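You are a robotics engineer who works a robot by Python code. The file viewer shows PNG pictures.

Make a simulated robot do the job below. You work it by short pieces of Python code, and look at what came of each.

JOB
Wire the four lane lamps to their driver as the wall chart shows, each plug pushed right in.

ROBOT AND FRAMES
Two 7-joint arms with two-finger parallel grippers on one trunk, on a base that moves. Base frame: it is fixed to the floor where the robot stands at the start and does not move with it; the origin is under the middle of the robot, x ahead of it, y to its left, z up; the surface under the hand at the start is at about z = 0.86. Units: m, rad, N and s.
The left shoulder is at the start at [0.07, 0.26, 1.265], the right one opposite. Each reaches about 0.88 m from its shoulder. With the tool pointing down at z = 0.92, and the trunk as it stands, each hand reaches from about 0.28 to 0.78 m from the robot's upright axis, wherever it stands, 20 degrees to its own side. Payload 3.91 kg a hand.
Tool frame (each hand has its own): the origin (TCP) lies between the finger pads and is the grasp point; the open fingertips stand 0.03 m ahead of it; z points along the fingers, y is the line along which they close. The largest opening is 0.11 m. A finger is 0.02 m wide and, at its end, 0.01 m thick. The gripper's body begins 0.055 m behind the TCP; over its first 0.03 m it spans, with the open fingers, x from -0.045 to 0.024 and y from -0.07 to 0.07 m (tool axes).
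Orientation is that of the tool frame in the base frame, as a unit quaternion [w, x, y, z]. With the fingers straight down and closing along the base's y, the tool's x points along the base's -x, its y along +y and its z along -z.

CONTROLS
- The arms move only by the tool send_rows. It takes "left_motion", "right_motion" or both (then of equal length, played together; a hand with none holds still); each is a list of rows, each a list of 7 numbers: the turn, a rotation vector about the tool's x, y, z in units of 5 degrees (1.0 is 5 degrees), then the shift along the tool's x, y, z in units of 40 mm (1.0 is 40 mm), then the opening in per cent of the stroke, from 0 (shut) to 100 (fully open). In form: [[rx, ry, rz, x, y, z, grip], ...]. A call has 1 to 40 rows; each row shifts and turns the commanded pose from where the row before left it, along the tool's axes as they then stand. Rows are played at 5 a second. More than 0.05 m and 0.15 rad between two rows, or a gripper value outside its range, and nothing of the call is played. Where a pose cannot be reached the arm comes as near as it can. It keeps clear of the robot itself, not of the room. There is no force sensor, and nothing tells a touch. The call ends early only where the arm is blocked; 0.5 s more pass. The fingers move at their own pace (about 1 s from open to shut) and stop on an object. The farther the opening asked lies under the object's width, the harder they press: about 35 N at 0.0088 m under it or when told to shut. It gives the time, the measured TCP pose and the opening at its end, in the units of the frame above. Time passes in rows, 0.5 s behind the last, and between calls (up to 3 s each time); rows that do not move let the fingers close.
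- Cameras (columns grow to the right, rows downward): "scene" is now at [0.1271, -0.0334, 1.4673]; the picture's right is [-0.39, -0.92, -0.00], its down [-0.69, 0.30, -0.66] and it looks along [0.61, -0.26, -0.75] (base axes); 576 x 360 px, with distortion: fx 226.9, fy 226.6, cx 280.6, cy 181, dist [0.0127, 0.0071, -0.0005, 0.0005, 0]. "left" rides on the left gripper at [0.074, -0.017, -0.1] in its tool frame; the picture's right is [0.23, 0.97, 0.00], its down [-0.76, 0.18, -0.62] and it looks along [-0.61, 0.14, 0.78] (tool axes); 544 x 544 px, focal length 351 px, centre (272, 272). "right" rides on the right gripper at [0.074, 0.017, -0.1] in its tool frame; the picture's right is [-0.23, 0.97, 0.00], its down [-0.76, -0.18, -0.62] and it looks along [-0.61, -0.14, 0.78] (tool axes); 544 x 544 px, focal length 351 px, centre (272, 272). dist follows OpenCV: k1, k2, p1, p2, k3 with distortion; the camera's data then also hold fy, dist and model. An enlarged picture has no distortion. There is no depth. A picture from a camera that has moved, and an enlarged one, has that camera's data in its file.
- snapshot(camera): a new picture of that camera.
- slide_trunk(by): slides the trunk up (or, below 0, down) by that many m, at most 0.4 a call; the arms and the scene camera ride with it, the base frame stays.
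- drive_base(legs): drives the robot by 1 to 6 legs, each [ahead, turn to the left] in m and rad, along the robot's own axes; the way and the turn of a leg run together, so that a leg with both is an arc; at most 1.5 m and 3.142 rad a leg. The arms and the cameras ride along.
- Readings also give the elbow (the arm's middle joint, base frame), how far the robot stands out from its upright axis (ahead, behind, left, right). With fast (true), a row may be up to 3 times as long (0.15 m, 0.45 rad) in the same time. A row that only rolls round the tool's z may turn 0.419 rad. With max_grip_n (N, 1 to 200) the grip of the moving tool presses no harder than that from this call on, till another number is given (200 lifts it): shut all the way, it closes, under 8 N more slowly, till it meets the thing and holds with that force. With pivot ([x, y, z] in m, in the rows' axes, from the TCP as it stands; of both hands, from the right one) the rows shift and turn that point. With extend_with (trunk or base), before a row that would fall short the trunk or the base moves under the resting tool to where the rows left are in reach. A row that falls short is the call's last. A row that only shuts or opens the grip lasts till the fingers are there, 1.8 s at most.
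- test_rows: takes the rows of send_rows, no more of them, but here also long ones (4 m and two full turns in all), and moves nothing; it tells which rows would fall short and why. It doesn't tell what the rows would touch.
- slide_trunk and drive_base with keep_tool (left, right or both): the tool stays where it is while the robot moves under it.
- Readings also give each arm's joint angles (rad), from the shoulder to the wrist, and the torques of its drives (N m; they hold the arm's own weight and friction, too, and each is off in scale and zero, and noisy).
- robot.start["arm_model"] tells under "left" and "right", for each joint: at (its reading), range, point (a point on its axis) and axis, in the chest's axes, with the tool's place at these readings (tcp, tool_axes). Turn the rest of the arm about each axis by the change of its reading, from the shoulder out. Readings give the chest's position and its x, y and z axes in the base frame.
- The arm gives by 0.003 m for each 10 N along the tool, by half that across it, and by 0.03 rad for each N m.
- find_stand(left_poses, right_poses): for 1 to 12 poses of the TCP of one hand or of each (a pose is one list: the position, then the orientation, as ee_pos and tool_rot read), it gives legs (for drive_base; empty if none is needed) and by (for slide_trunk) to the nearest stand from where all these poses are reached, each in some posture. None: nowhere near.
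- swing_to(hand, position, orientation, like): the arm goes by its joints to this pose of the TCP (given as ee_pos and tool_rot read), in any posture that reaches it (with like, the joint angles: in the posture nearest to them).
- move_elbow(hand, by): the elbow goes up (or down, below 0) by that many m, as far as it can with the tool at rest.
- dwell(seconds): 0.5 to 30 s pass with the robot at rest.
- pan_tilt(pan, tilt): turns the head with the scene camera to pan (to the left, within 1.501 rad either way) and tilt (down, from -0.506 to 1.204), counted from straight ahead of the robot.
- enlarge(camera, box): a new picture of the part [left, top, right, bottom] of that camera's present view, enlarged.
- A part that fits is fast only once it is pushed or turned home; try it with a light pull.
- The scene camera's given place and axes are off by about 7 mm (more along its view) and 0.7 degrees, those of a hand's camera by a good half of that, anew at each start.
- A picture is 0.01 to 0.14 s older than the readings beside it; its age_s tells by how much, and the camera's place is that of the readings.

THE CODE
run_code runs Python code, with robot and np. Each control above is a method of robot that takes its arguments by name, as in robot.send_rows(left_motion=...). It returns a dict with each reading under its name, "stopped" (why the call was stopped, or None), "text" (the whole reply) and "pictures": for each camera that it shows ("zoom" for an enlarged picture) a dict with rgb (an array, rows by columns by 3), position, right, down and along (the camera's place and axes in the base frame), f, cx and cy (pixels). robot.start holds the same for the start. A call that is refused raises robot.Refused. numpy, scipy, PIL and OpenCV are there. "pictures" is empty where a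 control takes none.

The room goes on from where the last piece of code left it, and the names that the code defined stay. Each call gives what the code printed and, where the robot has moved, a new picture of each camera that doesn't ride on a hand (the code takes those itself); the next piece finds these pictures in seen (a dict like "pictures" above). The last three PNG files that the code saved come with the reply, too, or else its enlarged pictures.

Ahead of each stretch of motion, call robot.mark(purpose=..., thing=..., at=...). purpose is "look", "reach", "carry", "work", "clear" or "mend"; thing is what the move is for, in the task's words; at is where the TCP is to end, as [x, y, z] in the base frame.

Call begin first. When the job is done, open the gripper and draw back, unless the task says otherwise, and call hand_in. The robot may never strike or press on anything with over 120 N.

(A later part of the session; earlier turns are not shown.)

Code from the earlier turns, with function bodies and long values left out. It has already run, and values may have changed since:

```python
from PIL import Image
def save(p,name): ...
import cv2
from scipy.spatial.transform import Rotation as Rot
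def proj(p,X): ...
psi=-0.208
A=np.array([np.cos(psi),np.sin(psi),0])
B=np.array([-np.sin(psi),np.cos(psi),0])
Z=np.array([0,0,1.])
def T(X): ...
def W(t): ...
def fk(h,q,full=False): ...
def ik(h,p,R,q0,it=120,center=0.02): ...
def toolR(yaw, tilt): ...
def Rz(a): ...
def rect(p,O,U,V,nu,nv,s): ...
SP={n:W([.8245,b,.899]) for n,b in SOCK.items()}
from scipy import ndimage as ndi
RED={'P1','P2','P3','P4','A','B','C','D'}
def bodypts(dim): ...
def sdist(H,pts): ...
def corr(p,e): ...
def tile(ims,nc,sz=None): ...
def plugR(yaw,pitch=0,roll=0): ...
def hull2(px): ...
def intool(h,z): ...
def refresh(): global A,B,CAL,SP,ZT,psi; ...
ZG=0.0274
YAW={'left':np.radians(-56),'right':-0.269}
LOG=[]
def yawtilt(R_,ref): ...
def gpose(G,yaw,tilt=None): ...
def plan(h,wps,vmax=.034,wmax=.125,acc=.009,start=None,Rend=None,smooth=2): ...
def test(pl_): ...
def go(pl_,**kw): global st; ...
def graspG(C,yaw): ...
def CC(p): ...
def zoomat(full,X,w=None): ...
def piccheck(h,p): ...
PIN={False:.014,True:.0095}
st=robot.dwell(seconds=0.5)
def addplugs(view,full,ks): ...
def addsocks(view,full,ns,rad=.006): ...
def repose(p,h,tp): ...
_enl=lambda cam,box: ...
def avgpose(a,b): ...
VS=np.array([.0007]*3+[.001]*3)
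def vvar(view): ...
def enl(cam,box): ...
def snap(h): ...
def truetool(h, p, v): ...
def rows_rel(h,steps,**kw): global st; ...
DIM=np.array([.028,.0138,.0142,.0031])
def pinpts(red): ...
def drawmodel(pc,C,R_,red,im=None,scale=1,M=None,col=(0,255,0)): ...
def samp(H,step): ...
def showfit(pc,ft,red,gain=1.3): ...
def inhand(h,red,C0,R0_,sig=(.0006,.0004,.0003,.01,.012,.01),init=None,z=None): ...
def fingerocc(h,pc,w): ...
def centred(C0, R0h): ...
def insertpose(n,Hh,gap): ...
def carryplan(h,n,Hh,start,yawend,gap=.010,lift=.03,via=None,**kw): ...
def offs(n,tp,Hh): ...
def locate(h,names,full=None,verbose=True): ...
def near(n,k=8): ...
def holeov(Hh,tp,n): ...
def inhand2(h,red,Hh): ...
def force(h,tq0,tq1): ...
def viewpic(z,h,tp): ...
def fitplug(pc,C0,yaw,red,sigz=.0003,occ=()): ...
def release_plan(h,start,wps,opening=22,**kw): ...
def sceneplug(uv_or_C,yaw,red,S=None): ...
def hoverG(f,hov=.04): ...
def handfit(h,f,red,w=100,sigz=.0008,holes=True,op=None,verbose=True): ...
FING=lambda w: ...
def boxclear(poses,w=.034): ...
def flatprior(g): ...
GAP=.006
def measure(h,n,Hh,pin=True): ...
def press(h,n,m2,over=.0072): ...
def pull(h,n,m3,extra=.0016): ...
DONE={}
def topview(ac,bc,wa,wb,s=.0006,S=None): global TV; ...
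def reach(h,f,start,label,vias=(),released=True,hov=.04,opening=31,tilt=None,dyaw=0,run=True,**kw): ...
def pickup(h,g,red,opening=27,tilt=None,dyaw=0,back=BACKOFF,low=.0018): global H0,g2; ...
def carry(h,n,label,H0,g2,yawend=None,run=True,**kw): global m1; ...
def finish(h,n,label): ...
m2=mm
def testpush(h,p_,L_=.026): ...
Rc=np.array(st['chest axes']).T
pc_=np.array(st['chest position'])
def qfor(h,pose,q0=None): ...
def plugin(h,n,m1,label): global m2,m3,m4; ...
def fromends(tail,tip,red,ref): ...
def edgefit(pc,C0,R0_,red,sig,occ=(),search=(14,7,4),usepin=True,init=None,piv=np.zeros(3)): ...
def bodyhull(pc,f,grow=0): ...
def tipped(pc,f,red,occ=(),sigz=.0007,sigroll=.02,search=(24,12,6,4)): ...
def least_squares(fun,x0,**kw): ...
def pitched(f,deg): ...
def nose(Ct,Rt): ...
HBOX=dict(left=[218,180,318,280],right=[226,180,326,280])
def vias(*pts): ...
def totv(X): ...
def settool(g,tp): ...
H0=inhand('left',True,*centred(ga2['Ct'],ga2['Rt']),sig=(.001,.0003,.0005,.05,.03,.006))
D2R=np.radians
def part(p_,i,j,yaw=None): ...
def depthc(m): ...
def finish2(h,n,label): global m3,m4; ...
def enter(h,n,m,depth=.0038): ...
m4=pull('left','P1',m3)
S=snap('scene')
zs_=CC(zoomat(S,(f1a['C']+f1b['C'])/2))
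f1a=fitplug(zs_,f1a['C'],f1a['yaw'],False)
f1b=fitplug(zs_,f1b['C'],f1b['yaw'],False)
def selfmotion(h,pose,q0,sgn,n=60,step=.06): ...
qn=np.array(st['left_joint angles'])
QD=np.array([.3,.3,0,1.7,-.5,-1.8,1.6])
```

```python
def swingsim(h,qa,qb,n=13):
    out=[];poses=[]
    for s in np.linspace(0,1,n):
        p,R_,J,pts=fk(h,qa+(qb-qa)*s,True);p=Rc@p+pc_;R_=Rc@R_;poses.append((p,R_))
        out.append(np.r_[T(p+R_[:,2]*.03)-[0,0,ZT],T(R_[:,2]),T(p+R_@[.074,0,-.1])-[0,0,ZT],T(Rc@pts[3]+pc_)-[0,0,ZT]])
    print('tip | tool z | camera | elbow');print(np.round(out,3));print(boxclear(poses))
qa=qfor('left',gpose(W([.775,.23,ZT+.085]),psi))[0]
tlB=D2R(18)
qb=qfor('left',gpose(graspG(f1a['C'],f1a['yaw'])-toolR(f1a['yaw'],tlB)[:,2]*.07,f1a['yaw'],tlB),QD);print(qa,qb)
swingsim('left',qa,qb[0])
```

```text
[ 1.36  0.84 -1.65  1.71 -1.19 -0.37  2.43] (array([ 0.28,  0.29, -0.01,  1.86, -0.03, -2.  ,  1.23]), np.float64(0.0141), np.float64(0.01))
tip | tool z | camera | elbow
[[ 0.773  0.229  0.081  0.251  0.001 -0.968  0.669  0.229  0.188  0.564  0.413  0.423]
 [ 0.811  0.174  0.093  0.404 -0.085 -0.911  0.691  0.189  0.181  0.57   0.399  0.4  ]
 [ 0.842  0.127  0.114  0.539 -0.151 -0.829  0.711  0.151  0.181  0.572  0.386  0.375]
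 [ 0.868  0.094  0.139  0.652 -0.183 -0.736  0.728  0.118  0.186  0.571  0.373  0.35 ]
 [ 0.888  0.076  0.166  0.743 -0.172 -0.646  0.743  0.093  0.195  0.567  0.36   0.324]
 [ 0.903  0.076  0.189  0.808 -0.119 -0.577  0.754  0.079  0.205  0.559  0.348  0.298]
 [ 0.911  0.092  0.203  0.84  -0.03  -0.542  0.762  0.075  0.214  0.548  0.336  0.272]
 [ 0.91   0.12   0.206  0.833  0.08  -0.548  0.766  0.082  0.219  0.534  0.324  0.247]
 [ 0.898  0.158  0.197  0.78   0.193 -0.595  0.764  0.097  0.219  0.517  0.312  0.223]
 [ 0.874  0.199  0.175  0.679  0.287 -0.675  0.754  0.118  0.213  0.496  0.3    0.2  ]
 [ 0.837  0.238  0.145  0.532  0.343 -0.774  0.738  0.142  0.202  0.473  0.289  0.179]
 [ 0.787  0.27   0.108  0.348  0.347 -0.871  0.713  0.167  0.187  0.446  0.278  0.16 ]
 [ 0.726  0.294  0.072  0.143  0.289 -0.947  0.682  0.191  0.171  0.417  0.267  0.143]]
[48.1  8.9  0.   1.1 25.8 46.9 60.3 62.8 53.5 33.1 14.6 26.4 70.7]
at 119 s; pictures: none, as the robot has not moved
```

```python
def qforb(h,pose,dth,q0,dz=0):
    Rb=Rz(dth)@Rc;q,e,m,pts=ik(h,Rb.T@(pose[0]-pc_-[0,0,dz]),Rb.T@pose[1],q0);return np.round(q,2),round(float(e),4),round(float(m),2)
for dth in(.3,.5,.7):
    print(dth)
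    for f in(f1a,f1b): print('  ',qforb('left',gpose(graspG(f['C'],f['yaw']),f['yaw'],D2R(12)),dth,qn))
    for n in('I1','O2'): print('  ',n,qforb('left',insertpose(n,H0,-.02),dth,qn))
tlB=D2R(24)
for f in (f1a,f1b):
  for hv in(0,.04,.06): print(hv,qfor('left',gpose(graspG(f['C'],f['yaw'])-toolR(f['yaw'],tlB)[:,2]*hv,f['yaw'],tlB),QD))
print(qfor('left',gpose(W([.72,.2,ZT+.10]),psi+.4,tlB),QD),qfor('left',gpose(W([.75,.05,ZT+.09]),psi,tlB),QD))
qa=qfor('left',gpose(W([.69,.29,ZT+.11]),psi+.15,D2R(10)))[0]
qb=qfor('left',gpose(graspG(f1a['C'],f1a['yaw'])-toolR(f1a['yaw'],tlB)[:,2]*.06,f1a['yaw'],tlB),QD)[0]
swingsim('left',qa,qb)
print('flipped',[qfor('left',gpose(graspG(f['C'],f['yaw']),f['yaw']-np.pi,-D2R(t)),np.array([1.7,.8,-2.1,1.7,-1.1,-.3,.4])) for f in(f1a,) for t in(15,25,35)])
```

```text
0.3
   (array([ 0.97,  0.31, -0.88,  0.97, -1.46, -0.93,  2.98]), 0.037, 0.01)
   (array([ 1.02,  0.32, -1.02,  0.98, -1.44, -0.82,  2.73]), 0.0, 0.02)
   I1 (array([ 1.26,  0.13, -1.46,  0.85, -1.17, -0.37,  1.92]), 0.0, 0.3)
   O2 (array([ 1.16, -0.25, -1.16,  0.55, -1.16, -0.71,  1.81]), 0.0, 0.15)
0.5
   (array([ 0.85, -0.03, -0.39,  0.81, -1.03, -1.47,  2.1 ]), 0.0, 0.38)
   (array([ 0.98, -0.01, -0.66,  0.66, -1.13, -1.17,  2.1 ]), 0.0, 0.33)
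   I1 (array([ 1.37, -0.37, -2.37,  0.35, -0.83,  0.44,  2.19]), 0.0, 0.04)
   O2 (array([ 1.38, -0.39, -2.52,  0.45, -0.81,  0.43,  2.57]), 0.1906, 0.01)
0.7
   (array([ 1.27, -0.39, -2.56,  0.24, -0.83,  0.62,  2.99]), 0.0845, 0.01)
   (array([ 1.27, -0.39, -2.56,  0.22, -0.7 ,  0.68,  2.99]), 0.0746, 0.01)
   I1 (array([ 1.33, -0.39, -2.56,  0.12, -0.15,  0.92,  2.91]), 0.2103, 0.01)
   O2 (array([ 1.35, -0.39, -2.56,  0.4 , -0.79,  0.49,  2.58]), 0.3375, 0.01)
0 (array([ 0.22,  0.36, -0.09,  1.71, -0.16, -1.79,  1.46]), np.float64(0.0), np.float64(0.21))
0.04 (array([ 0.24,  0.35, -0.11,  1.82, -0.11, -1.92,  1.42]), np.float64(0.0), np.float64(0.09))
0.06 (array([ 0.25,  0.35, -0.13,  1.86, -0.08, -1.98,  1.4 ]), np.float64(0.0), np.float64(0.02))
0 (array([ 0.22,  0.31, -0.02,  1.7 , -0.31, -1.7 ,  1.32]), np.float64(0.0), np.float64(0.3))
0.04 (array([ 0.22,  0.3 , -0.03,  1.83, -0.21, -1.83,  1.23]), np.float64(0.0), np.float64(0.17))
0.06 (array([ 0.23,  0.3 , -0.05,  1.88, -0.17, -1.9 ,  1.2 ]), np.float64(0.0), np.float64(0.11))
(array([ 0.2 ,  0.17, -0.06,  2.09, -0.06, -1.92,  0.57]), np.float64(0.0), np.float64(0.09)) (array([ 0.3 ,  0.05, -0.33,  1.94, -0.05, -1.82,  0.43]), np.float64(0.0), np.float64(0.18))
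tip | tool z | camera | elbow
[[ 0.689  0.29   0.108  0.17   0.029 -0.985  0.595  0.275  0.223  0.512  0.468  0.461]
 [ 0.739  0.237  0.115  0.341 -0.049 -0.939  0.626  0.239  0.212  0.527  0.453  0.44 ]
 [ 0.782  0.187  0.129  0.491 -0.121 -0.863  0.654  0.201  0.205  0.538  0.439  0.416]
 [ 0.817  0.145  0.15   0.618 -0.17  -0.767  0.678  0.164  0.204  0.545  0.424  0.389]
 [ 0.844  0.116  0.173  0.722 -0.182 -0.667  0.7    0.132  0.206  0.548  0.408  0.361]
 [ 0.866  0.103  0.194  0.801 -0.148 -0.58   0.717  0.109  0.212  0.546  0.393  0.331]
 [ 0.88   0.107  0.208  0.849 -0.071 -0.523  0.731  0.095  0.217  0.54   0.377  0.301]
 [ 0.886  0.126  0.212  0.86   0.04  -0.509  0.74   0.093  0.219  0.528  0.362  0.271]
 [ 0.881  0.157  0.202  0.823  0.167 -0.543  0.744  0.1    0.215  0.513  0.346  0.241]
 [ 0.863  0.194  0.178  0.731  0.286 -0.619  0.74   0.115  0.205  0.492  0.331  0.214]
 [ 0.83   0.233  0.143  0.581  0.374 -0.722  0.727  0.135  0.189  0.467  0.316  0.188]
 [ 0.78   0.266  0.1    0.378  0.409 -0.83   0.705  0.156  0.168  0.439  0.301  0.165]
 [ 0.716  0.29   0.056  0.138  0.377 -0.916  0.674  0.178  0.146  0.406  0.286  0.145]]
[129.9  83.9  49.8  28.1  32.6  52.   65.   67.7  57.7  34.9  13.1  29.7  69.7]
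flipped [(array([ 1.31,  0.8 , -1.86,  1.56, -1.22, -0.41,  0.47]), np.float64(0.0), np.float64(0.25)), (array([ 1.35,  0.7 , -1.98,  1.59, -1.29, -0.54,  0.67]), np.float64(0.0), np.float64(0.18)), (array([ 1.38,  0.56, -2.14,  1.58, -1.36, -0.61,  0.89]), np.float64(0.0), np.float64(0.1))]
at 119 s; pictures: none, as the robot has not moved
```

```python
def centred(C0,R0h):
    C0=C0.copy();C0[1]=0;ex=R0h[:,0].copy();ex[1]=0;ex/=np.linalg.norm(ex);ey=np.array([0,np.sign(R0h[1,1]),0]);return C0,np.stack([ex,ey,np.cross(ex,ey)],1)
def flatprior(g):
    up=g['tp'][1].T@Z;ey=np.array([0,np.sign(g['Rt'][1,1]),0]);ex=np.cross(ey,up);ex/=np.linalg.norm(ex)
    C0=g['Ct'].copy();C0[1]=0;return C0,np.stack([ex,ey,np.cross(ex,ey)],1)
def nose(Ct,Rt): return min((.014-(np.array([s,0,.03])-Ct)@Rt[:,0])*1e3 for s in(-.01,.01))
TF=D2R(26)
yw=f1a['yaw'];ex=plugR(yw)[:,0]
Gh=f1a['C']+ex*.012+[0,0,.04]
y0,t0=yawtilt(m4['start'][1],YAW['left'])
wps=[(W([.765,.255,ZT+.088]),y0+(yw-np.pi-y0)*.3,D2R(5),25),(W([.735,.315,ZT+.075]),y0+(yw-np.pi-y0)*.88,-D2R(20),31),(Gh,yw-np.pi,-TF,31,.02)]
p_=release_plan('left',m4['start'],wps);r_=test(p_);print(boxclear(p_['poses'],.026))
# check the later insertions in this hold, on the model
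for n in('I1','O2'): print(n,qfor('left',gpose(SP[n]-A*.010,psi-np.pi,-TF),np.array([1.35,.6,-1.8,1.5,-1,-.5,-.6])))
```

```text
22 rows; every row is in reach
[10.1 13.2 20.  28.1 35.  41.2 46.8 51.6 55.8 59.9 59.7 56.1 51.3 45.3 40.9 39.9 43.7 51.8 54.  55.3 56. ]
I1 (array([ 1.15,  0.74, -1.51,  1.6 , -0.99, -0.64, -0.87]), np.float64(0.0), np.float64(0.48))
O2 (array([ 1.26,  0.31, -1.67,  1.45, -1.12, -0.68, -0.49]), np.float64(0.0), np.float64(0.35))
at 119 s; pictures: scene
```

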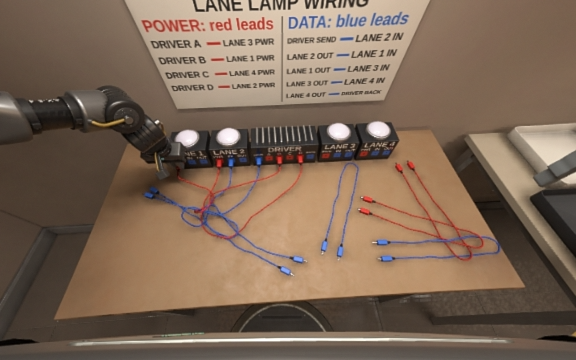

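```python
robot.mark(purpose='reach',thing='blue lead, plug for LANE 2 OUT',at=gpose(graspG(f1a['C'],yw),yw-np.pi,-TF)[0].tolist())
go(p_)
tp,full,obs=locate('left',[]);pcf=viewpic(full,'left',tp)
def zoomtp(h,tp,full,X,w=100):
    u,v=proj(viewpic(full,h,tp),X);u0=int(np.clip(u-w/2,0,544-w));v0=int(np.clip(v-w/2,0,544-w));return viewpic(enl(h,[u0,v0,u0+w,v0+w]),h,tp)
def focc(h,z): return fingerocc(h,corr(intool(h,z),CAL[h]),st[h+'_opening'])
za=zoomtp('left',tp,full,f1a['C']+ex*.005,110);ga=fitplug(za,f1a['C'],f1a['yaw'],False,sigz=.0008,occ=focc('left',za))
zb=zoomtp('left',tp,full,f1b['C']+ex*.005,110);gb=fitplug(zb,f1b['C'],f1b['yaw'],False,sigz=.0008,occ=focc('left',zb))
print(ga['R'].T@(gb['C']-ga['C']))
Image.fromarray(tile([full['rgb'],ga['im'],gb['im']],3,(544,544))).save('a.png')
```

```text
left t 124.0 err mm [ 2.12 -0.04 -1.8 ] mrad [ 2.  -2.4 -1.4] open 0.0338 q [1.576, 0.668, -2.272, 1.674, -1.178, -0.403, 0.75]
holes [] res None v [0. 0. 0. 0. 0. 0.]
plug [726.5 316.3 867.5] h 6.1 yaw 69.4 pitch,roll [-0.2 -1.3] rms 0.11 (118, 99) coarse rms 0.18
plug [745.4 304.6 869. ] h 7.7 yaw 55.2 pitch,roll [-0.1  0.8] rms 0.08 (77, 41) coarse rms 0.19
[-0.0043 -0.0218  0.0011]
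at 124 s; pictures: scene, a.png
```

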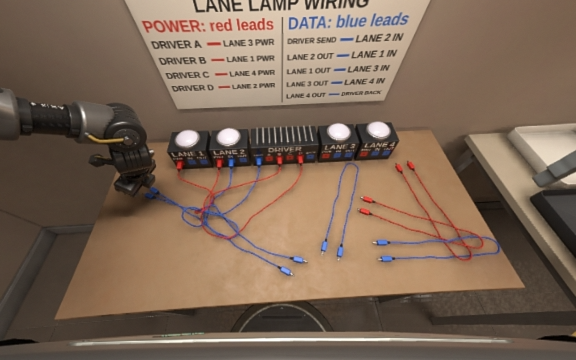

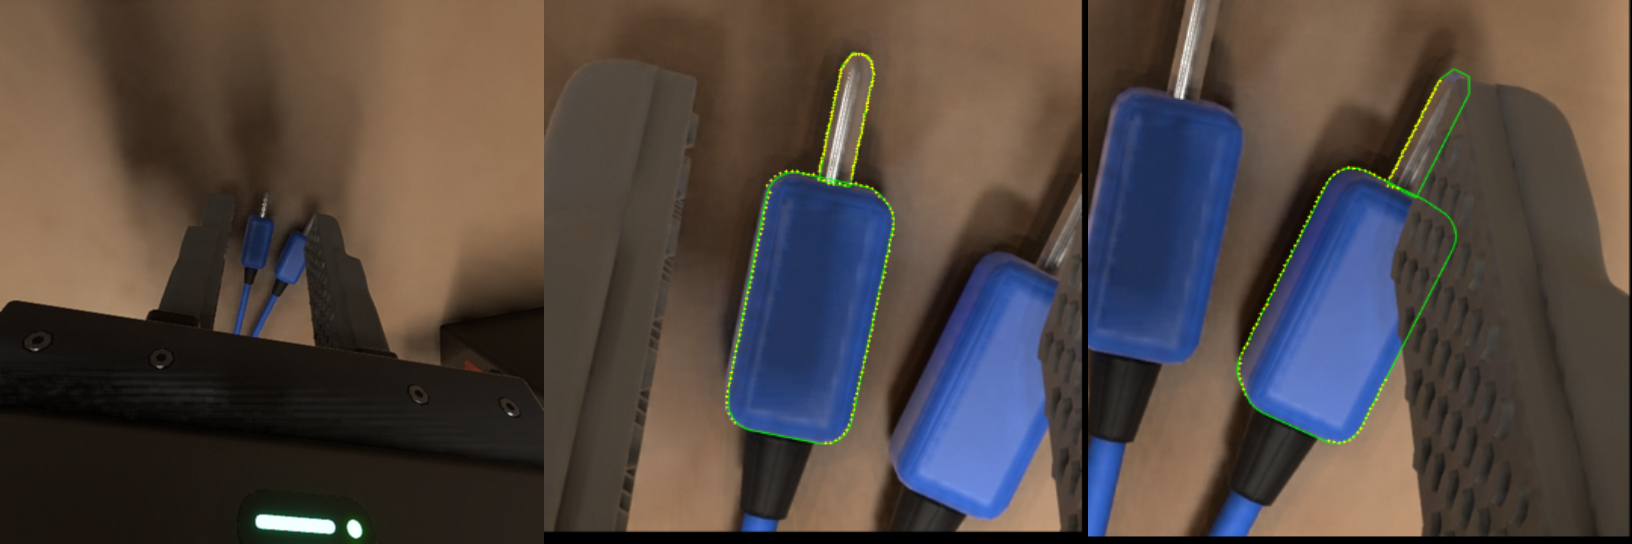

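```python
yw=ga['yaw'];ex=plugR(yw)[:,0];ey=plugR(yw)[:,1]
Gz=ZT+.002+.01*np.sin(TF)+(.03-ZG)*np.cos(TF)
G1=np.r_[(ga['C']+ex*.0255)[:2],Gz];G2=np.r_[(ga['C']-ex*.0035)[:2],Gz]
start=(tp[0],avgpose(tp,(tp[0],LOG[-1][2]))[1]);yh=yw-np.pi
p_=plan('left',[(G1+[0,0,.02],yh,-TF,17.5,.010),(G1+[0,0,.003],yh,-TF,17.5,.008),(G1-ex*.006,yh,-TF,17.5,.006),(G2,yh,-TF,17.5,.008)],start=start,acc=.005)
print(np.round(np.array([plugR(yw).T@(a+b[:,2]*ZG-ga['C']) for a,b in p_['poses']])*1e3,1).tolist(),boxclear(p_['poses'],.02).min());r_=test(p_)
go(p_)
tp2,full,obs=locate('left',[]);z=zoomtp('left',tp2,full,ga['C']+ex*.006,110)
def flatfit(pc,f,red,occ,sigz=.0008,search=(20,10,6,4)):
    ft=edgefit(pc,np.r_[f['C'][:2],ZT+.0071],plugR(f['yaw']),red,(.003,.003,sigz,.01,.008,.08),occ,search=search)
    e=Rot.from_matrix(ft['R']).as_euler('ZYX');ft['yaw']=e[0]+2*np.pi*np.round((f['yaw']-e[0])/(2*np.pi));ft['im']=showfit(pc,ft,red)
    print('plug',np.round(T(ft['C'])*1e3,1),'h',round((ft['C'][2]-ZT)*1e3,1),'yaw',round(np.degrees(ft['yaw']-psi),1),np.round(np.degrees(e[1:]),1),'rms',round(ft['rms'],2),ft['n'],'sd',np.round(ft['sd']*1e3,2));return ft
g2=flatfit(z,ga,False,focc('left',z));settool(g2,tp2)
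Image.fromarray(tile([full['rgb'],g2['im']],2)).save('a.png')
```

```text
[[15.1, -1.0, 38.0], [20.5, -0.5, 33.0], [25.2, -0.0, 25.2], [25.5, 0.0, 17.6], [25.5, 0.0, 10.1], [24.8, 0.0, 4.5], [19.6, 0.0, 2.6], [12.8, 0.0, 2.6], [5.3, 0.0, 2.6], [-1.2, -0.0, 2.6], [-3.5, 0.0, 2.6]] 52.4
11 rows; every row is in reach
left t 126.5 err mm [-1.   -1.25  1.3 ] mrad [-1.6 -1.4  3.2] open 0.0197 q [1.456, 0.644, -2.19, 1.623, -1.192, -0.471, 0.75]
holes [] res None v [0. 0. 0. 0. 0. 0.]
plug [725.5 315.  869.4] h 8.1 yaw 68.0 [0.5 1.7] rms 0.07 (121, 104) sd [0.04 0.05 0.34 6.62 6.57 1.56]
in tool [ 1.9  0.7 31.1] nose 7.3
at 126 s; pictures: scene, a.png
```

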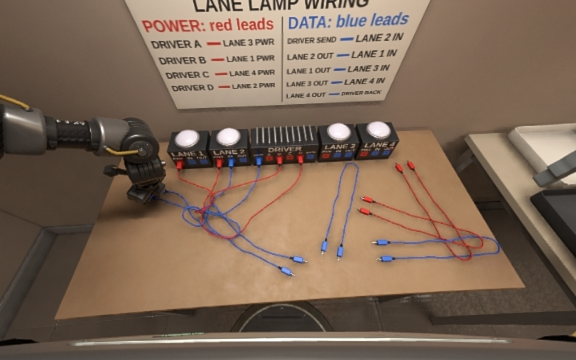

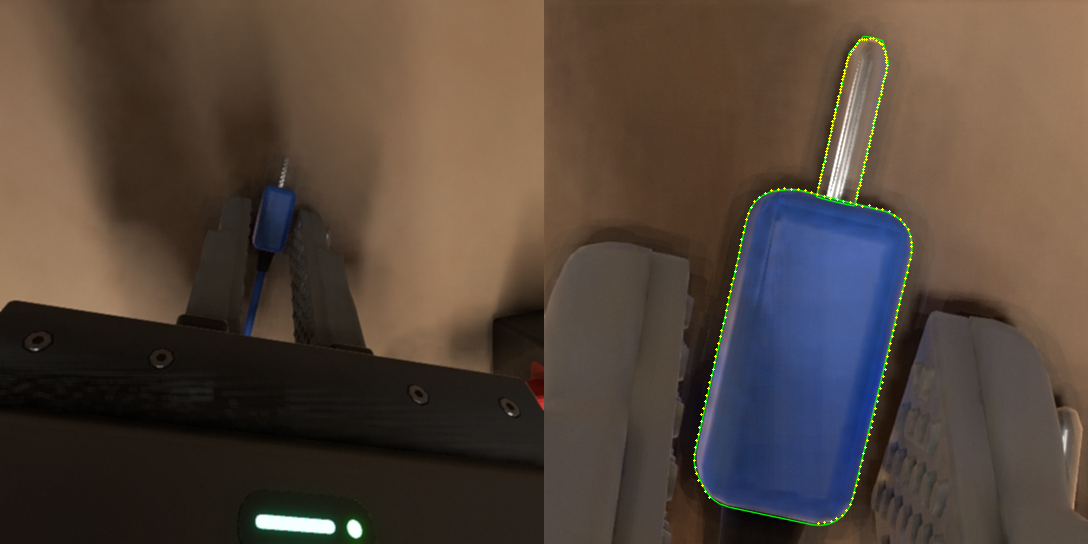

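```python
rows_rel('left',[([0,0,-.0011],14),([0,0,0],0)])
def inhand(h,red,C0,R0_,sig=(.0006,.0004,.0003,.01,.012,.01),init=None,z=None):
    z=z or enl(h,hbox(h,R0_));pc=corr(intool(h,z),CAL[h])
    ft=edgefit(pc,C0,R0_,red,sig,fingerocc(h,pc,.014),init=init)
    ft['tip']=ft['C']+ft['R'][:,0]*(.014+PIN[red]);ft['im']=showfit(pc,ft,red);ft['pc']=pc
    print('in hand: C',np.round(ft['C']*1e3,2),'tip',np.round(ft['tip']*1e3,2),'d',np.round(ft['x']*1e3,2),'sd',np.round(ft['sd']*1e3,2),'rms',round(ft['rms'],2),ft['n'])
    return ft
def hbox(h,Rh): return HBOX[h] if Rh[0,0]<0 else ([220,145,330,255] if h=='left' else [214,145,324,255])
def inhand2(h,red,Hh):
    z=enl(h,hbox(h,Hh['R']));pc=corr(intool(h,z),CAL[h])
    ft=edgefit(pc,Hh['C'],Hh['R'],red,(.0015,.0003,.0002,.004,.004,.004),fingerocc(h,pc,.014),usepin=False,search=(10,5))
    ft['tip']=ft['C']+ft['R'][:,0]*(.014+PIN[red]);ft['im']=showfit(pc,ft,red);ft['pc']=pc
    print('slip',np.round(ft['x']*1e3,2),'rms',round(ft['rms'],2),ft['n']);return ft
C0,R0h=flatprior(g2);C0=C0+g2['tp'][1].T@Z*.0011;print(C0)
H0=inhand('left',False,C0,R0h,sig=(.0012,.0003,.0006,.006,.006,.008));Image.fromarray(H0['im']).resize((816,816)).save('a.png')
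```

```text
left t 127.1 moved [ 0.67  1.17 -0.5 ] open 0.013 stopped None tq [16.77, 2.91, 2.96, 0.8, -0.62, -0.25, 0.1]
[ 0.0024 -0.      0.0302]
in hand: C [ 2.04 -0.34 30.64] tip [27.2  -0.51 42.94] d [-0.09  0.34 -0.59  4.85  3.69  5.97] sd [0.04 0.08 0.4  5.58 5.49 3.11] rms 0.08 (46, 102)
at 127 s; pictures: scene, a.png
```

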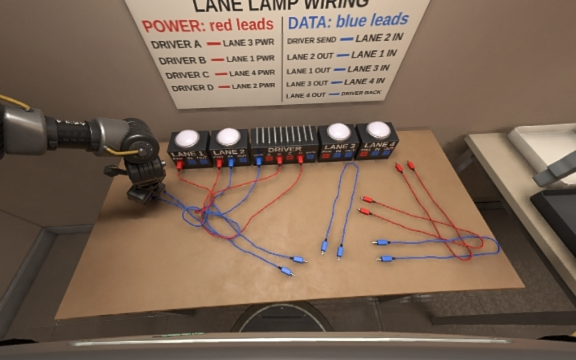

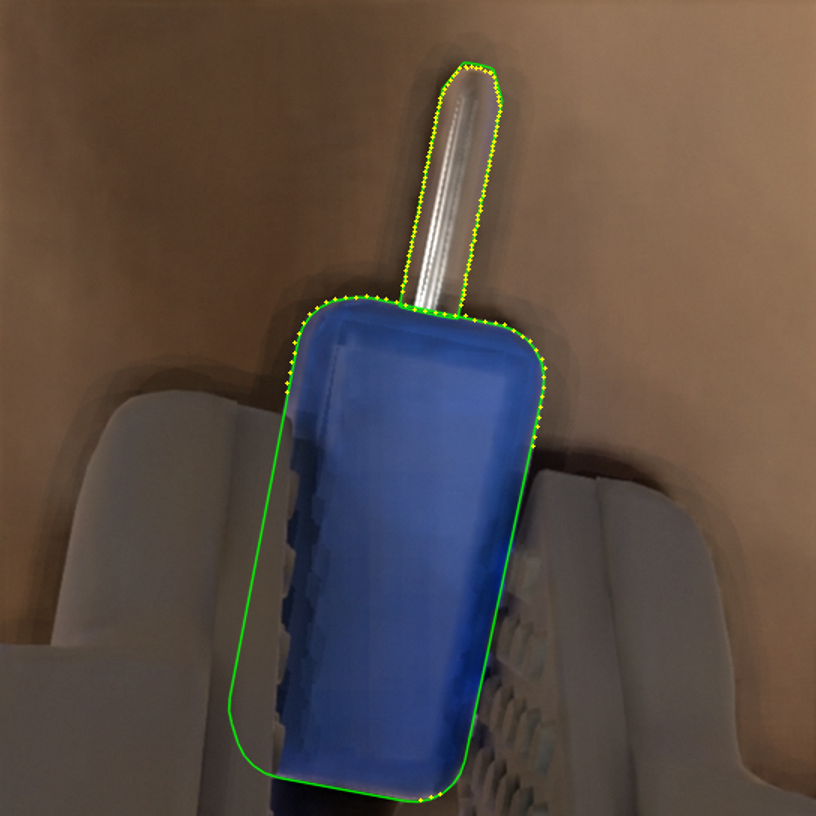

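```python
v=vias((.712,.275,.08,.25),(.72,.13,.10,.75),(.752,.02,.08,1.0))
g2['tp']=(g2['tp'][0]-[0,0,.0008],g2['tp'][1])
p_=carryplan('left','O2',H0,g2['tp'],psi-np.pi,gap=GAP,via=v,vmax=.023);print(len(p_['rows']),boxclear(p_['poses'],.014).min(),np.degrees(p_['yaw']-psi))
if testpush('left',p_):
    robot.mark(purpose='carry',thing='blue plug to LANE 2 OUT',at=p_['poses'][-1][0].tolist())
    go(p_)
    full=snap('left');save(full,'l.png')
    z=zoomat(full,SP['O2']);z2=zoomat(full,SP['A'])
    Image.fromarray(tile([z['rgb'],z2['rgb'],cv2.resize(rect(CC(z),SP['O2'],-B,-Z,400,400,.0001),(544,544)),cv2.resize(rect(CC(z2),SP['A'],-B,-Z,400,400,.0001),(544,544))],2)).save('a.png')
```

```text
23 27.1 -180.0
with push: every row is in reach
left t 132.1 err mm [ 1.01  2.71 -1.66] mrad [-4.7  4.8 -4.4] open 0.013 q [1.468, 0.257, -2.072, 1.602, -0.951, -0.565, -0.204]
at 132 s; pictures: scene, l.png, a.png
```

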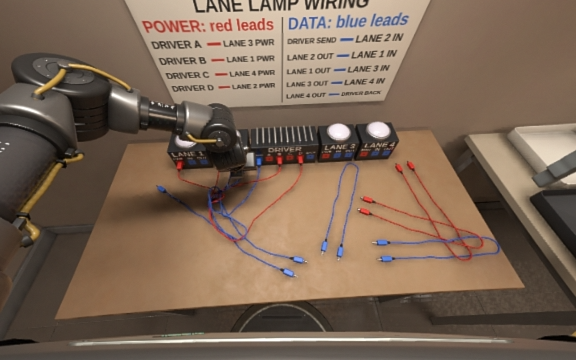

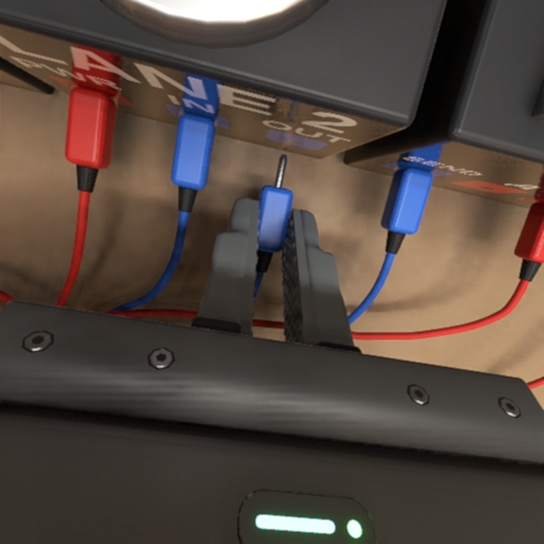

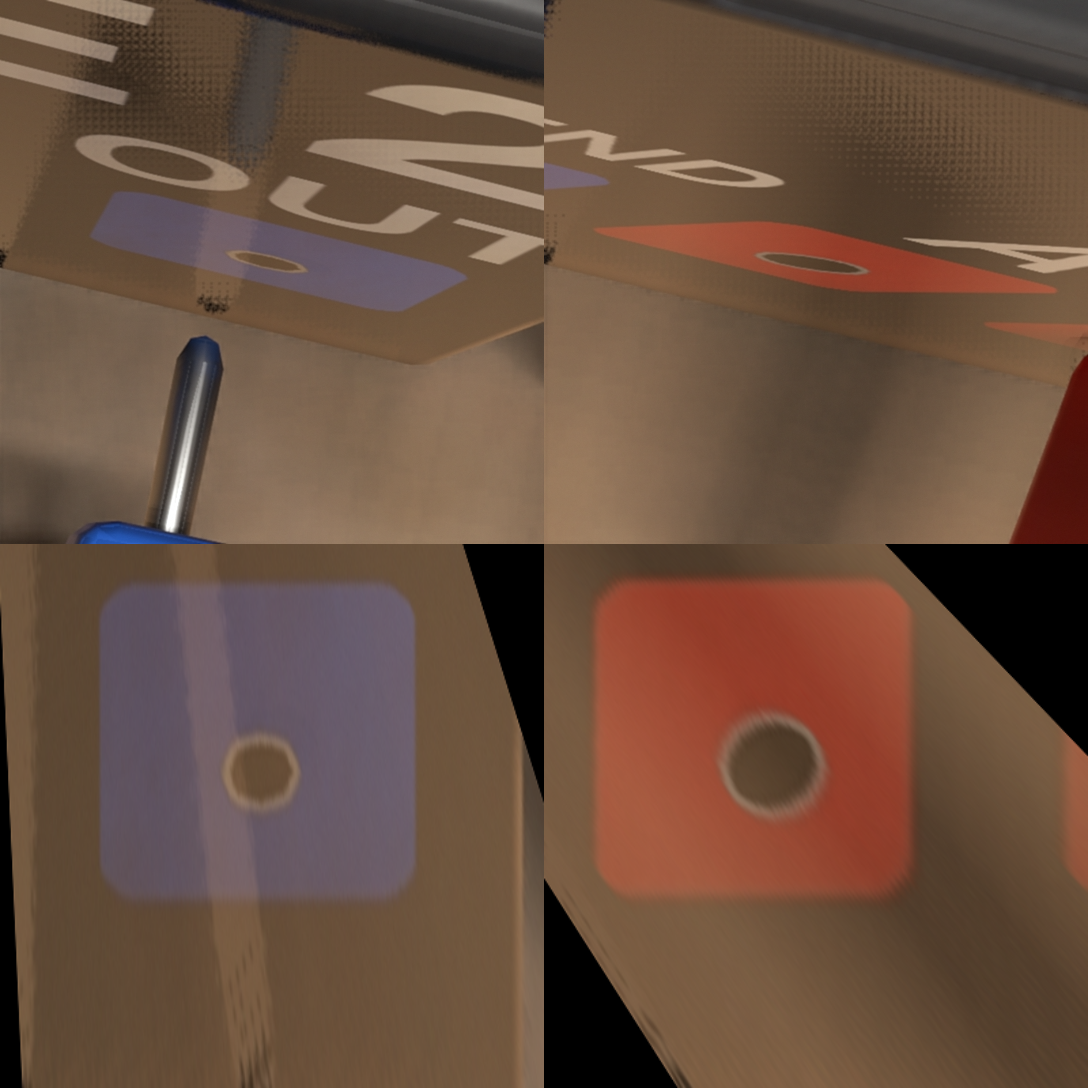

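```python
def hole2(p,X,red,rad=.010,s=.0001):
    n=int(2*(rad+.007)/s)|1;im=rect(p,X,-B,-Z,n,n,s).astype(np.float32)
    F=(im[...,0]-im[...,1])/(im.max(2)+15) if red else (im[...,2]-im[...,0])/(im.max(2)+15)
    R_=(.004 if red else .003)/s;k=int(R_*1.6)+2;yy,xx=np.mgrid[-k:k+1,-k:k+1];r_=np.hypot(xx,yy)
    disc=np.clip(R_-r_+.5,0,1)*(r_>R_*.45);ann=np.clip(r_-R_+.5,0,1)*(r_<R_*1.45);K=(ann/ann.sum()-disc/disc.sum()).astype(np.float32)
    c=cv2.filter2D(F,-1,K);c[cv2.erode((im.max(2)>0).astype(np.uint8),np.ones((2*k+1,2*k+1)))==0]=0
    m_=(n-1)//2;yy,xx=np.mgrid[:n,:n];c[np.hypot(xx-m_,yy-m_)>rad/s]=0
    i,j=np.unravel_index(c.argmax(),c.shape);pk=c[i,j]
    if pk<.12: return None
    w=np.clip(c[i-8:i+9,j-8:j+9]-pk*.88,0,None);cy,cx=ndi.center_of_mass(w);d=np.array([j-8+cx-m_,i-8+cy-m_])*s
    return proj(p,X-d[0]*B-d[1]*Z),d,pk
def locate2(h,names):
    full=snap(h);obs=[]
    for n in names:
        z=zoomat(full,SP[n]);r_=hole2(CC(z),SP[n],n in RED)
        if r_ is not None: obs.append((n,z,r_[0]));print(n,np.round(r_[1]*1e3,2),round(float(r_[2]),2))
    rf=lambda y:np.concatenate([(proj(corr(z,CAL[h]+y*VS),SP[n])-uv)/.8 for n,z,uv in obs]+[y])
    o=least_squares(rf,np.zeros(6));v=o.x*VS;print('res',np.round(o.fun[:-6],1),'v',np.round(v*1e3,1))
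    return truetool(h,full,v),full,obs
def measure2(h,n,Hh,names,pin=True):
    tp,full,obs=locate2(h,names)
    Hn=inhand(h,False,Hh['C'],Hh['R'],sig=(.001,.0003,.0001,.003,.003,.008)) if pin else inhand2(h,False,Hh)
    d=offs(n,tp,Hn);return dict(tp=tp,full=full,H=Hn,d=d,im=holeov(Hn,tp,n),nobs=len(obs),tq=np.array(st[h+'_joint torques']))
m1=measure2('left','O2',H0,['O2','A'])
def seated(h,n,tp,full,sigz=.001,show=True,occ=True):
    red=n in RED;C0=SP[n]-A*(.014-.0004);z=zoomtp(h,tp,full,C0,100)
    ft=edgefit(z,C0,plugR(psi),red,(.002,.0003,sigz,.05,.01,.01),(focc(h,z) if occ else [])+[hull2(proj(z,np.array([SP[n]+A*x+B*y+Z*zz for x in(-.004,.003) for y in(-.012,.012) for zz in(-.012,.012)])))],usepin=False,search=(12,6,4))
    print(n,'gap,b,z mm',np.round(ft['x'][:3]*[-1e3,1e3,1e3],2),'sd',np.round(ft['sd'][:3]*1e3,2),'rot deg',np.round(np.degrees(ft['x'][3:]),1),'rms',round(ft['rms'],2),ft['n']);ft['im']=showfit(z,ft,red);return ft
ss=[seated('left',n,m1['tp'],m1['full'],sigz=.0002) for n in('P2','I2','SEND')]
Image.fromarray(tile([m1['im']]+[s_['im'] for s_ in ss],2)).save('a.png')
```

```text
O2 [-0.83 -3.21] 0.25
A [-3.18 -3.69] 0.24
res [ 0.1 -0.2 -0.   0.3] v [ 0.2  0.6  0.  -0.2 -0.1  0.5]
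in hand: C [ 1.93 -0.28 30.63] tip [27.06 -0.48 42.97] d [-0.11 -0.06 -0.04  0.95  2.    1.3 ] sd [0.04 0.07 0.1  2.95 2.92 3.25] rms 0.1 (44, 103)
tip - hole (a,b,z) mm [-5.55  2.89 -2.05] yaw,pitch deg [0.45 0.1 ]
P2 gap,b,z mm [-0.06 -0.18 -0.03] sd [0.07 0.08 0.19] rot deg [-0.2  0.   0. ] rms 0.02 (83, 0)
I2 gap,b,z mm [-0.06  0.16 -0.01] sd [0.1  0.08 0.19] rot deg [ 4.5 -0.   0.2] rms 0.04 (77, 0)
SEND gap,b,z mm [-0.04  0.04 -0.01] sd [0.07 0.1  0.19] rot deg [-0.6 -0.1 -0.2] rms 0.02 (83, 0)
at 132 s; pictures: a.png
```

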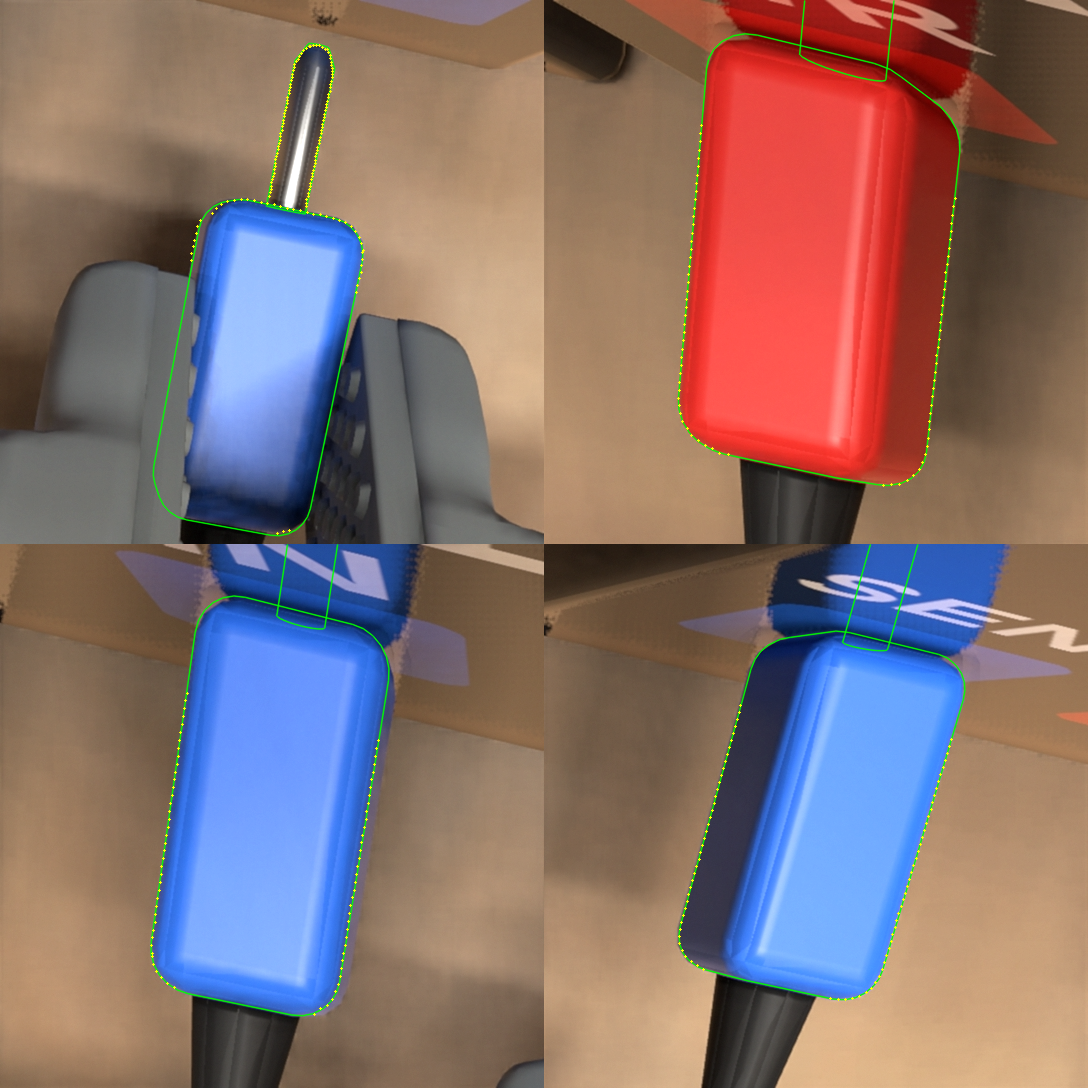

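```python
robot.mark(purpose='work',thing='push plug into LANE 2 OUT',at=insertpose('O2',m1['H'],-.014)[0].tolist())
d=m1['d'];rows_rel('left',[(W([.001,-d[1]*.55,-d[2]*.55]),0),(W([.0012,-d[1]*.45,-d[2]*.45]),0),(W([-d[0]-.002-.0022,0,0]),0)])
m1=measure2('left','O2',m1['H'],['O2','A'])
z=zoomtp('left',m1['tp'],m1['full'],SP['O2']-A*.005,91)
Image.fromarray(tile([m1['im'],z['rgb']],2)).save('a.png')
Image.fromarray(topview(.62,.10,.52,.72,.0007)).save('b.png')
```

```text
left t 133.0 moved [ 4.25 -4.5   3.6 ] open 0.013 stopped None tq [20.24, 1.17, 4.64, 0.17, 0.36, -0.37, 0.05]
O2 [-0.59 -7.88] 0.2
A [-4.75 -8.15] 0.21
res [ 0.2 -0.  -0.2  0.1] v [-0.4  0.6  1.1 -0.3 -0.4  0.1]
in hand: C [ 1.94 -0.28 30.67] tip [27.06 -0.44 43.04] d [ 0.03  0.   -0.03  1.12  1.19 -1.52] sd [0.04 0.07 0.1  2.95 2.92 3.2 ] rms 0.09 (44, 103)
tip - hole (a,b,z) mm [-1.57 -0.78  0.31] yaw,pitch deg [ 0.37 -0.01]
at 133 s; pictures: scene, a.png, b.png
```

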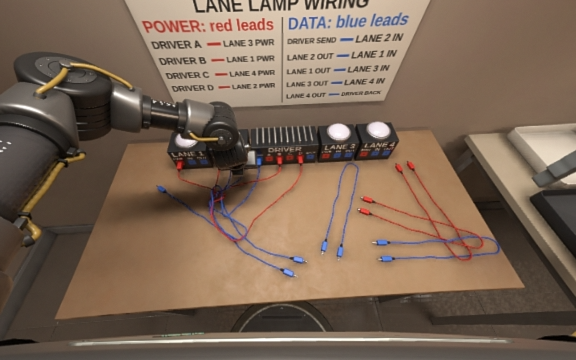

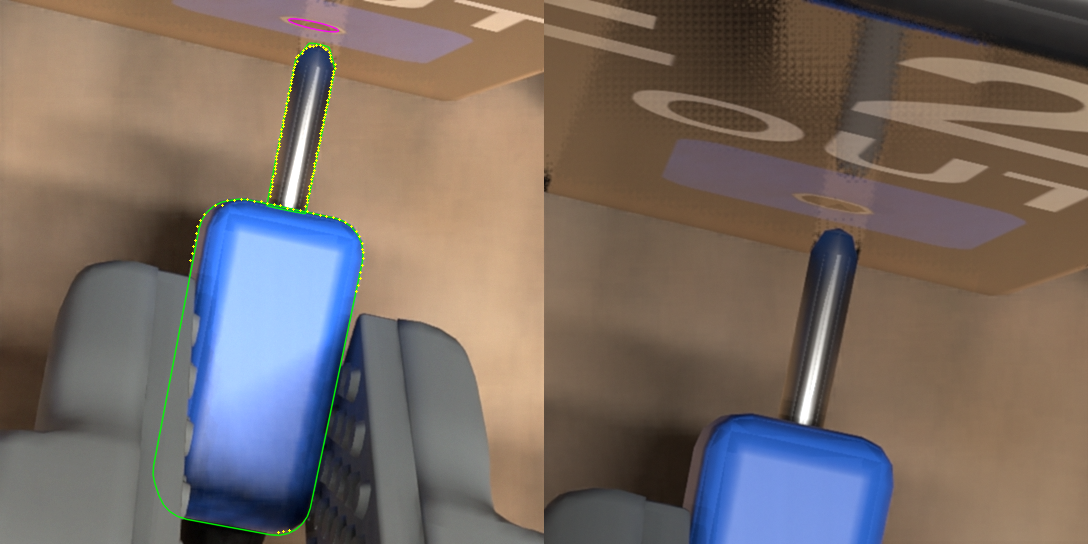

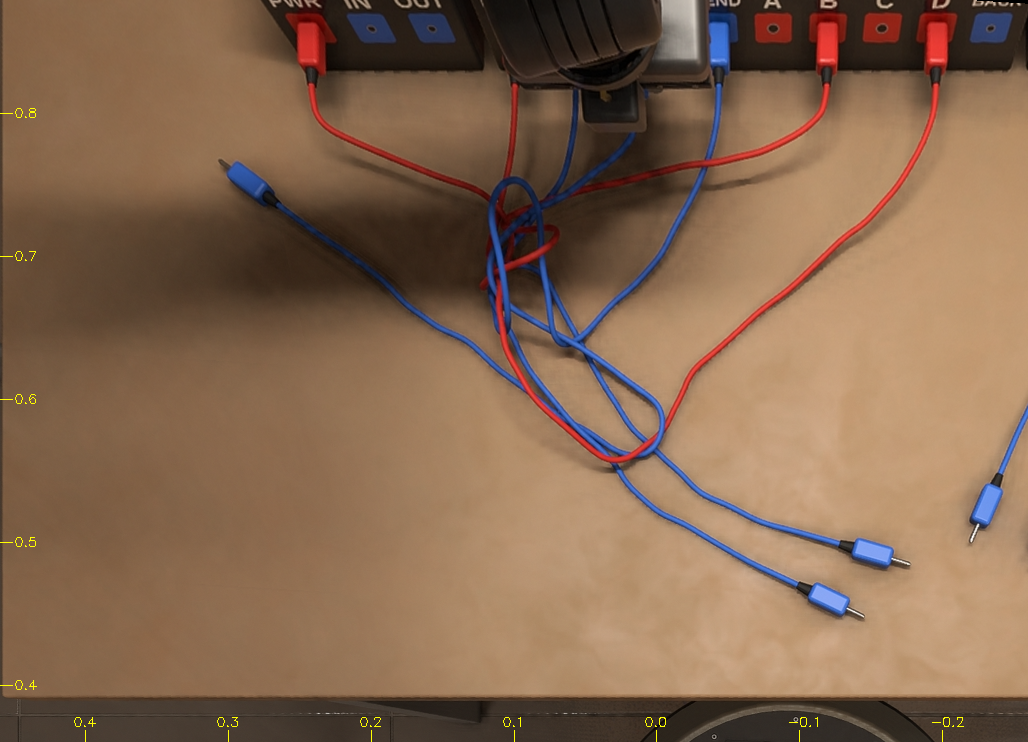

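```python
SEAT={n:(s_['C'],s_['R']) for n,s_ in zip(('P2','I2','SEND'),ss)}
def locate3(h,names,holes=()):
    full=snap(h);tp0=truetool(h,full,np.zeros(6));obs=[];bp=bodypts(DIM)
    for n in names:
        C0,R0_=SEAT[n];u,v=proj(CC(full),C0);u0=int(np.clip(u-50,0,444));v0=int(np.clip(v-50,0,444));z=enl(h,[u0,v0,u0+100,v0+100]);pc=CC(z)
        ft=edgefit(pc,C0,R0_,n in RED,(.002,.002,.001,.002,.002,.002),focc(h,z)+[hull2(proj(pc,np.array([SP[n]+A*x+B*y+Z*zz for x in(-.005,.003) for y in(-.012,.012) for zz in(-.012,.012)])))],usepin=False,search=(30,12,5,4))
        if len(ft['E'][0])>30 and ft['rms']<.12: obs.append((n,z,ft['E'][0]))
    def rf(y):
        return np.concatenate([sdist(hull2(proj(corr(z,CAL[h]+y*VS),bp@SEAT[n][1].T+SEAT[n][0])),E)/2.5 for n,z,E in obs]+[y])
    o=least_squares(rf,np.zeros(6),loss='soft_l1');v=o.x*VS;print('landmarks',[(n,len(E)) for n,_,E in obs],'rms px',np.round(np.sqrt(np.mean(o.fun[:-6]**2))*2.5,2),'v',np.round(v*1e3,1))
    return truetool(h,full,v),full,obs
def measure3(h,n,Hh,names):
    tp,full,obs=locate3(h,names);Hn=inhand2(h,False,Hh);d=offs(n,tp,Hn)
    return dict(tp=tp,full=full,H=Hn,d=d,im=holeov(Hn,tp,n),tq=np.array(st[h+'_joint torques']))
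mchk=measure3('left','O2',m1['H'],['P2','I2','SEND'])
d=m1['d'];rows_rel('left',[(W([.0003,-d[1]*.85,-d[2]*.8]),0),(W([.0015,0,0]),0),(W([.002,0,0]),0),(W([.0045-d[0]-.0038,0,0]),0)])
m2=measure3('left','O2',m1['H'],['P2','I2','SEND']);print(force('left',m1['tq'],m2['tq']))
Image.fromarray(m2['im']).save('a.png')
```

```text
landmarks [('P2', 78), ('I2', 74), ('SEND', 77)] rms px 1.08 v [-0.3  0.5  1.4 -0.1 -0.8  0.1]
slip [ 0.01 -0.15 -0.09 -1.89  0.69 -0.74] rms 0.22 (45, 0)
tip - hole (a,b,z) mm [-1.52 -1.09 -0.06] yaw,pitch deg [ 0.33 -0.04]
left t 134.2 moved [ 5.    2.41 -1.7 ] open 0.013 stopped None tq [21.05, 0.86, 4.57, -0.98, 0.6, -0.87, 0.02]
landmarks [('P2', 83), ('I2', 77), ('SEND', 80)] rms px 0.94 v [ 0.5 -0.1  0.9  0.  -0.5  0.2]
slip [ 0.04 -0.15 -0.09 -1.48  0.02 -1.12] rms 0.22 (45, 0)
tip - hole (a,b,z) mm [ 3.72 -0.23 -0.15] yaw,pitch deg [ 0.31 -0.04]
[ 3.7778 -0.7298 -1.8626]
at 134 s; pictures: scene, a.png
```

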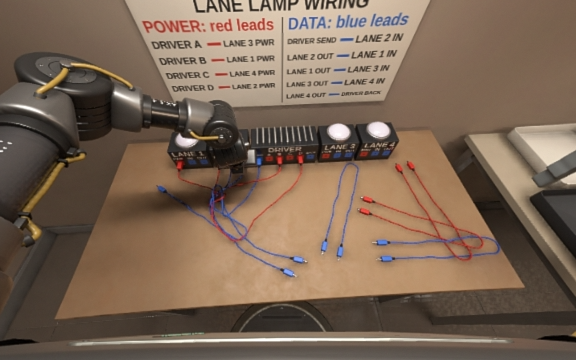

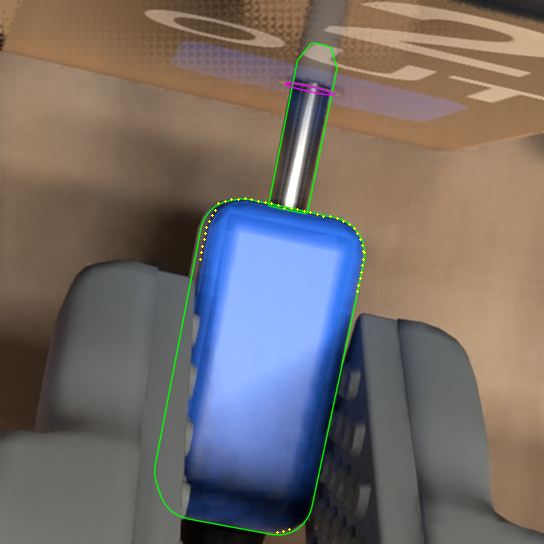

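```python
measure_std=measure
def use_top(names):
    global measure
    measure=(lambda h,n,Hh,pin=False:measure3(h,n,Hh,names)) if names else measure_std
use_top(['P2','I2','SEND'])
m2.update(H0=m1['H'],tq0=m1['tq'],lag=.0045-m2['d'][0])
m=finish2('left','O2','LANE 2 OUT')
Image.fromarray(tile([x['im'] for x in(m3,m4) if x],2)).save('a.png')
S=snap('scene');Image.fromarray(topview(.62,.10,.52,.72,.0007,S=S)).save('b.png')
f1b=sceneplug(TV(248,181),psi+D2R(52),False,S)
```

```text
left t 136.1 moved [11.22 -0.33  0.7 ] open 0.013 stopped None tq [26.95, 2.33, 5.79, -8.79, 1.69, -3.93, 0.03]
landmarks [('P2', 80), ('I2', 76), ('SEND', 78)] rms px 1.25 v [ 0.2  0.6  0.9 -0.1 -0.2  0.2]
slip [ 0.28 -0.08 -0.02  0.01  0.14 -0.  ] rms 0.22 (41, 0)
tip - hole (a,b,z) mm [14.45 -0.07 -0.25] yaw,pitch deg [ 0.58 -1.12]
force [26.2 -2.2 -8. ]
depth along ray corrected 14.45
left t 137.3 moved [-0.34  0.13 -0.9 ] open 0.013 stopped None tq [20.38, -1.4, 4.44, 1.82, 0.58, 0.04, 0.09]
landmarks [('P2', 81), ('I2', 76), ('SEND', 78)] rms px 1.11 v [ 0.2  0.9  0.4 -0.3 -0.2  2.4]
slip [ 0.47 -0.13 -0.01 -0.98  0.99  0.5 ] rms 0.26 (45, 0)
tip - hole (a,b,z) mm [14.67 -0.02 -0.05] yaw,pitch deg [ 0.9  -0.01]
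force [-3.7 -1.5  1.7]
after pull 14.67
plug [748.3 281.8 868.3] h 7.0 yaw 52.9 pitch,roll [ 1.4 -1.1] rms 0.26 (122, 54) coarse rms 0.58
at 137 s; pictures: scene, a.png, b.png
```

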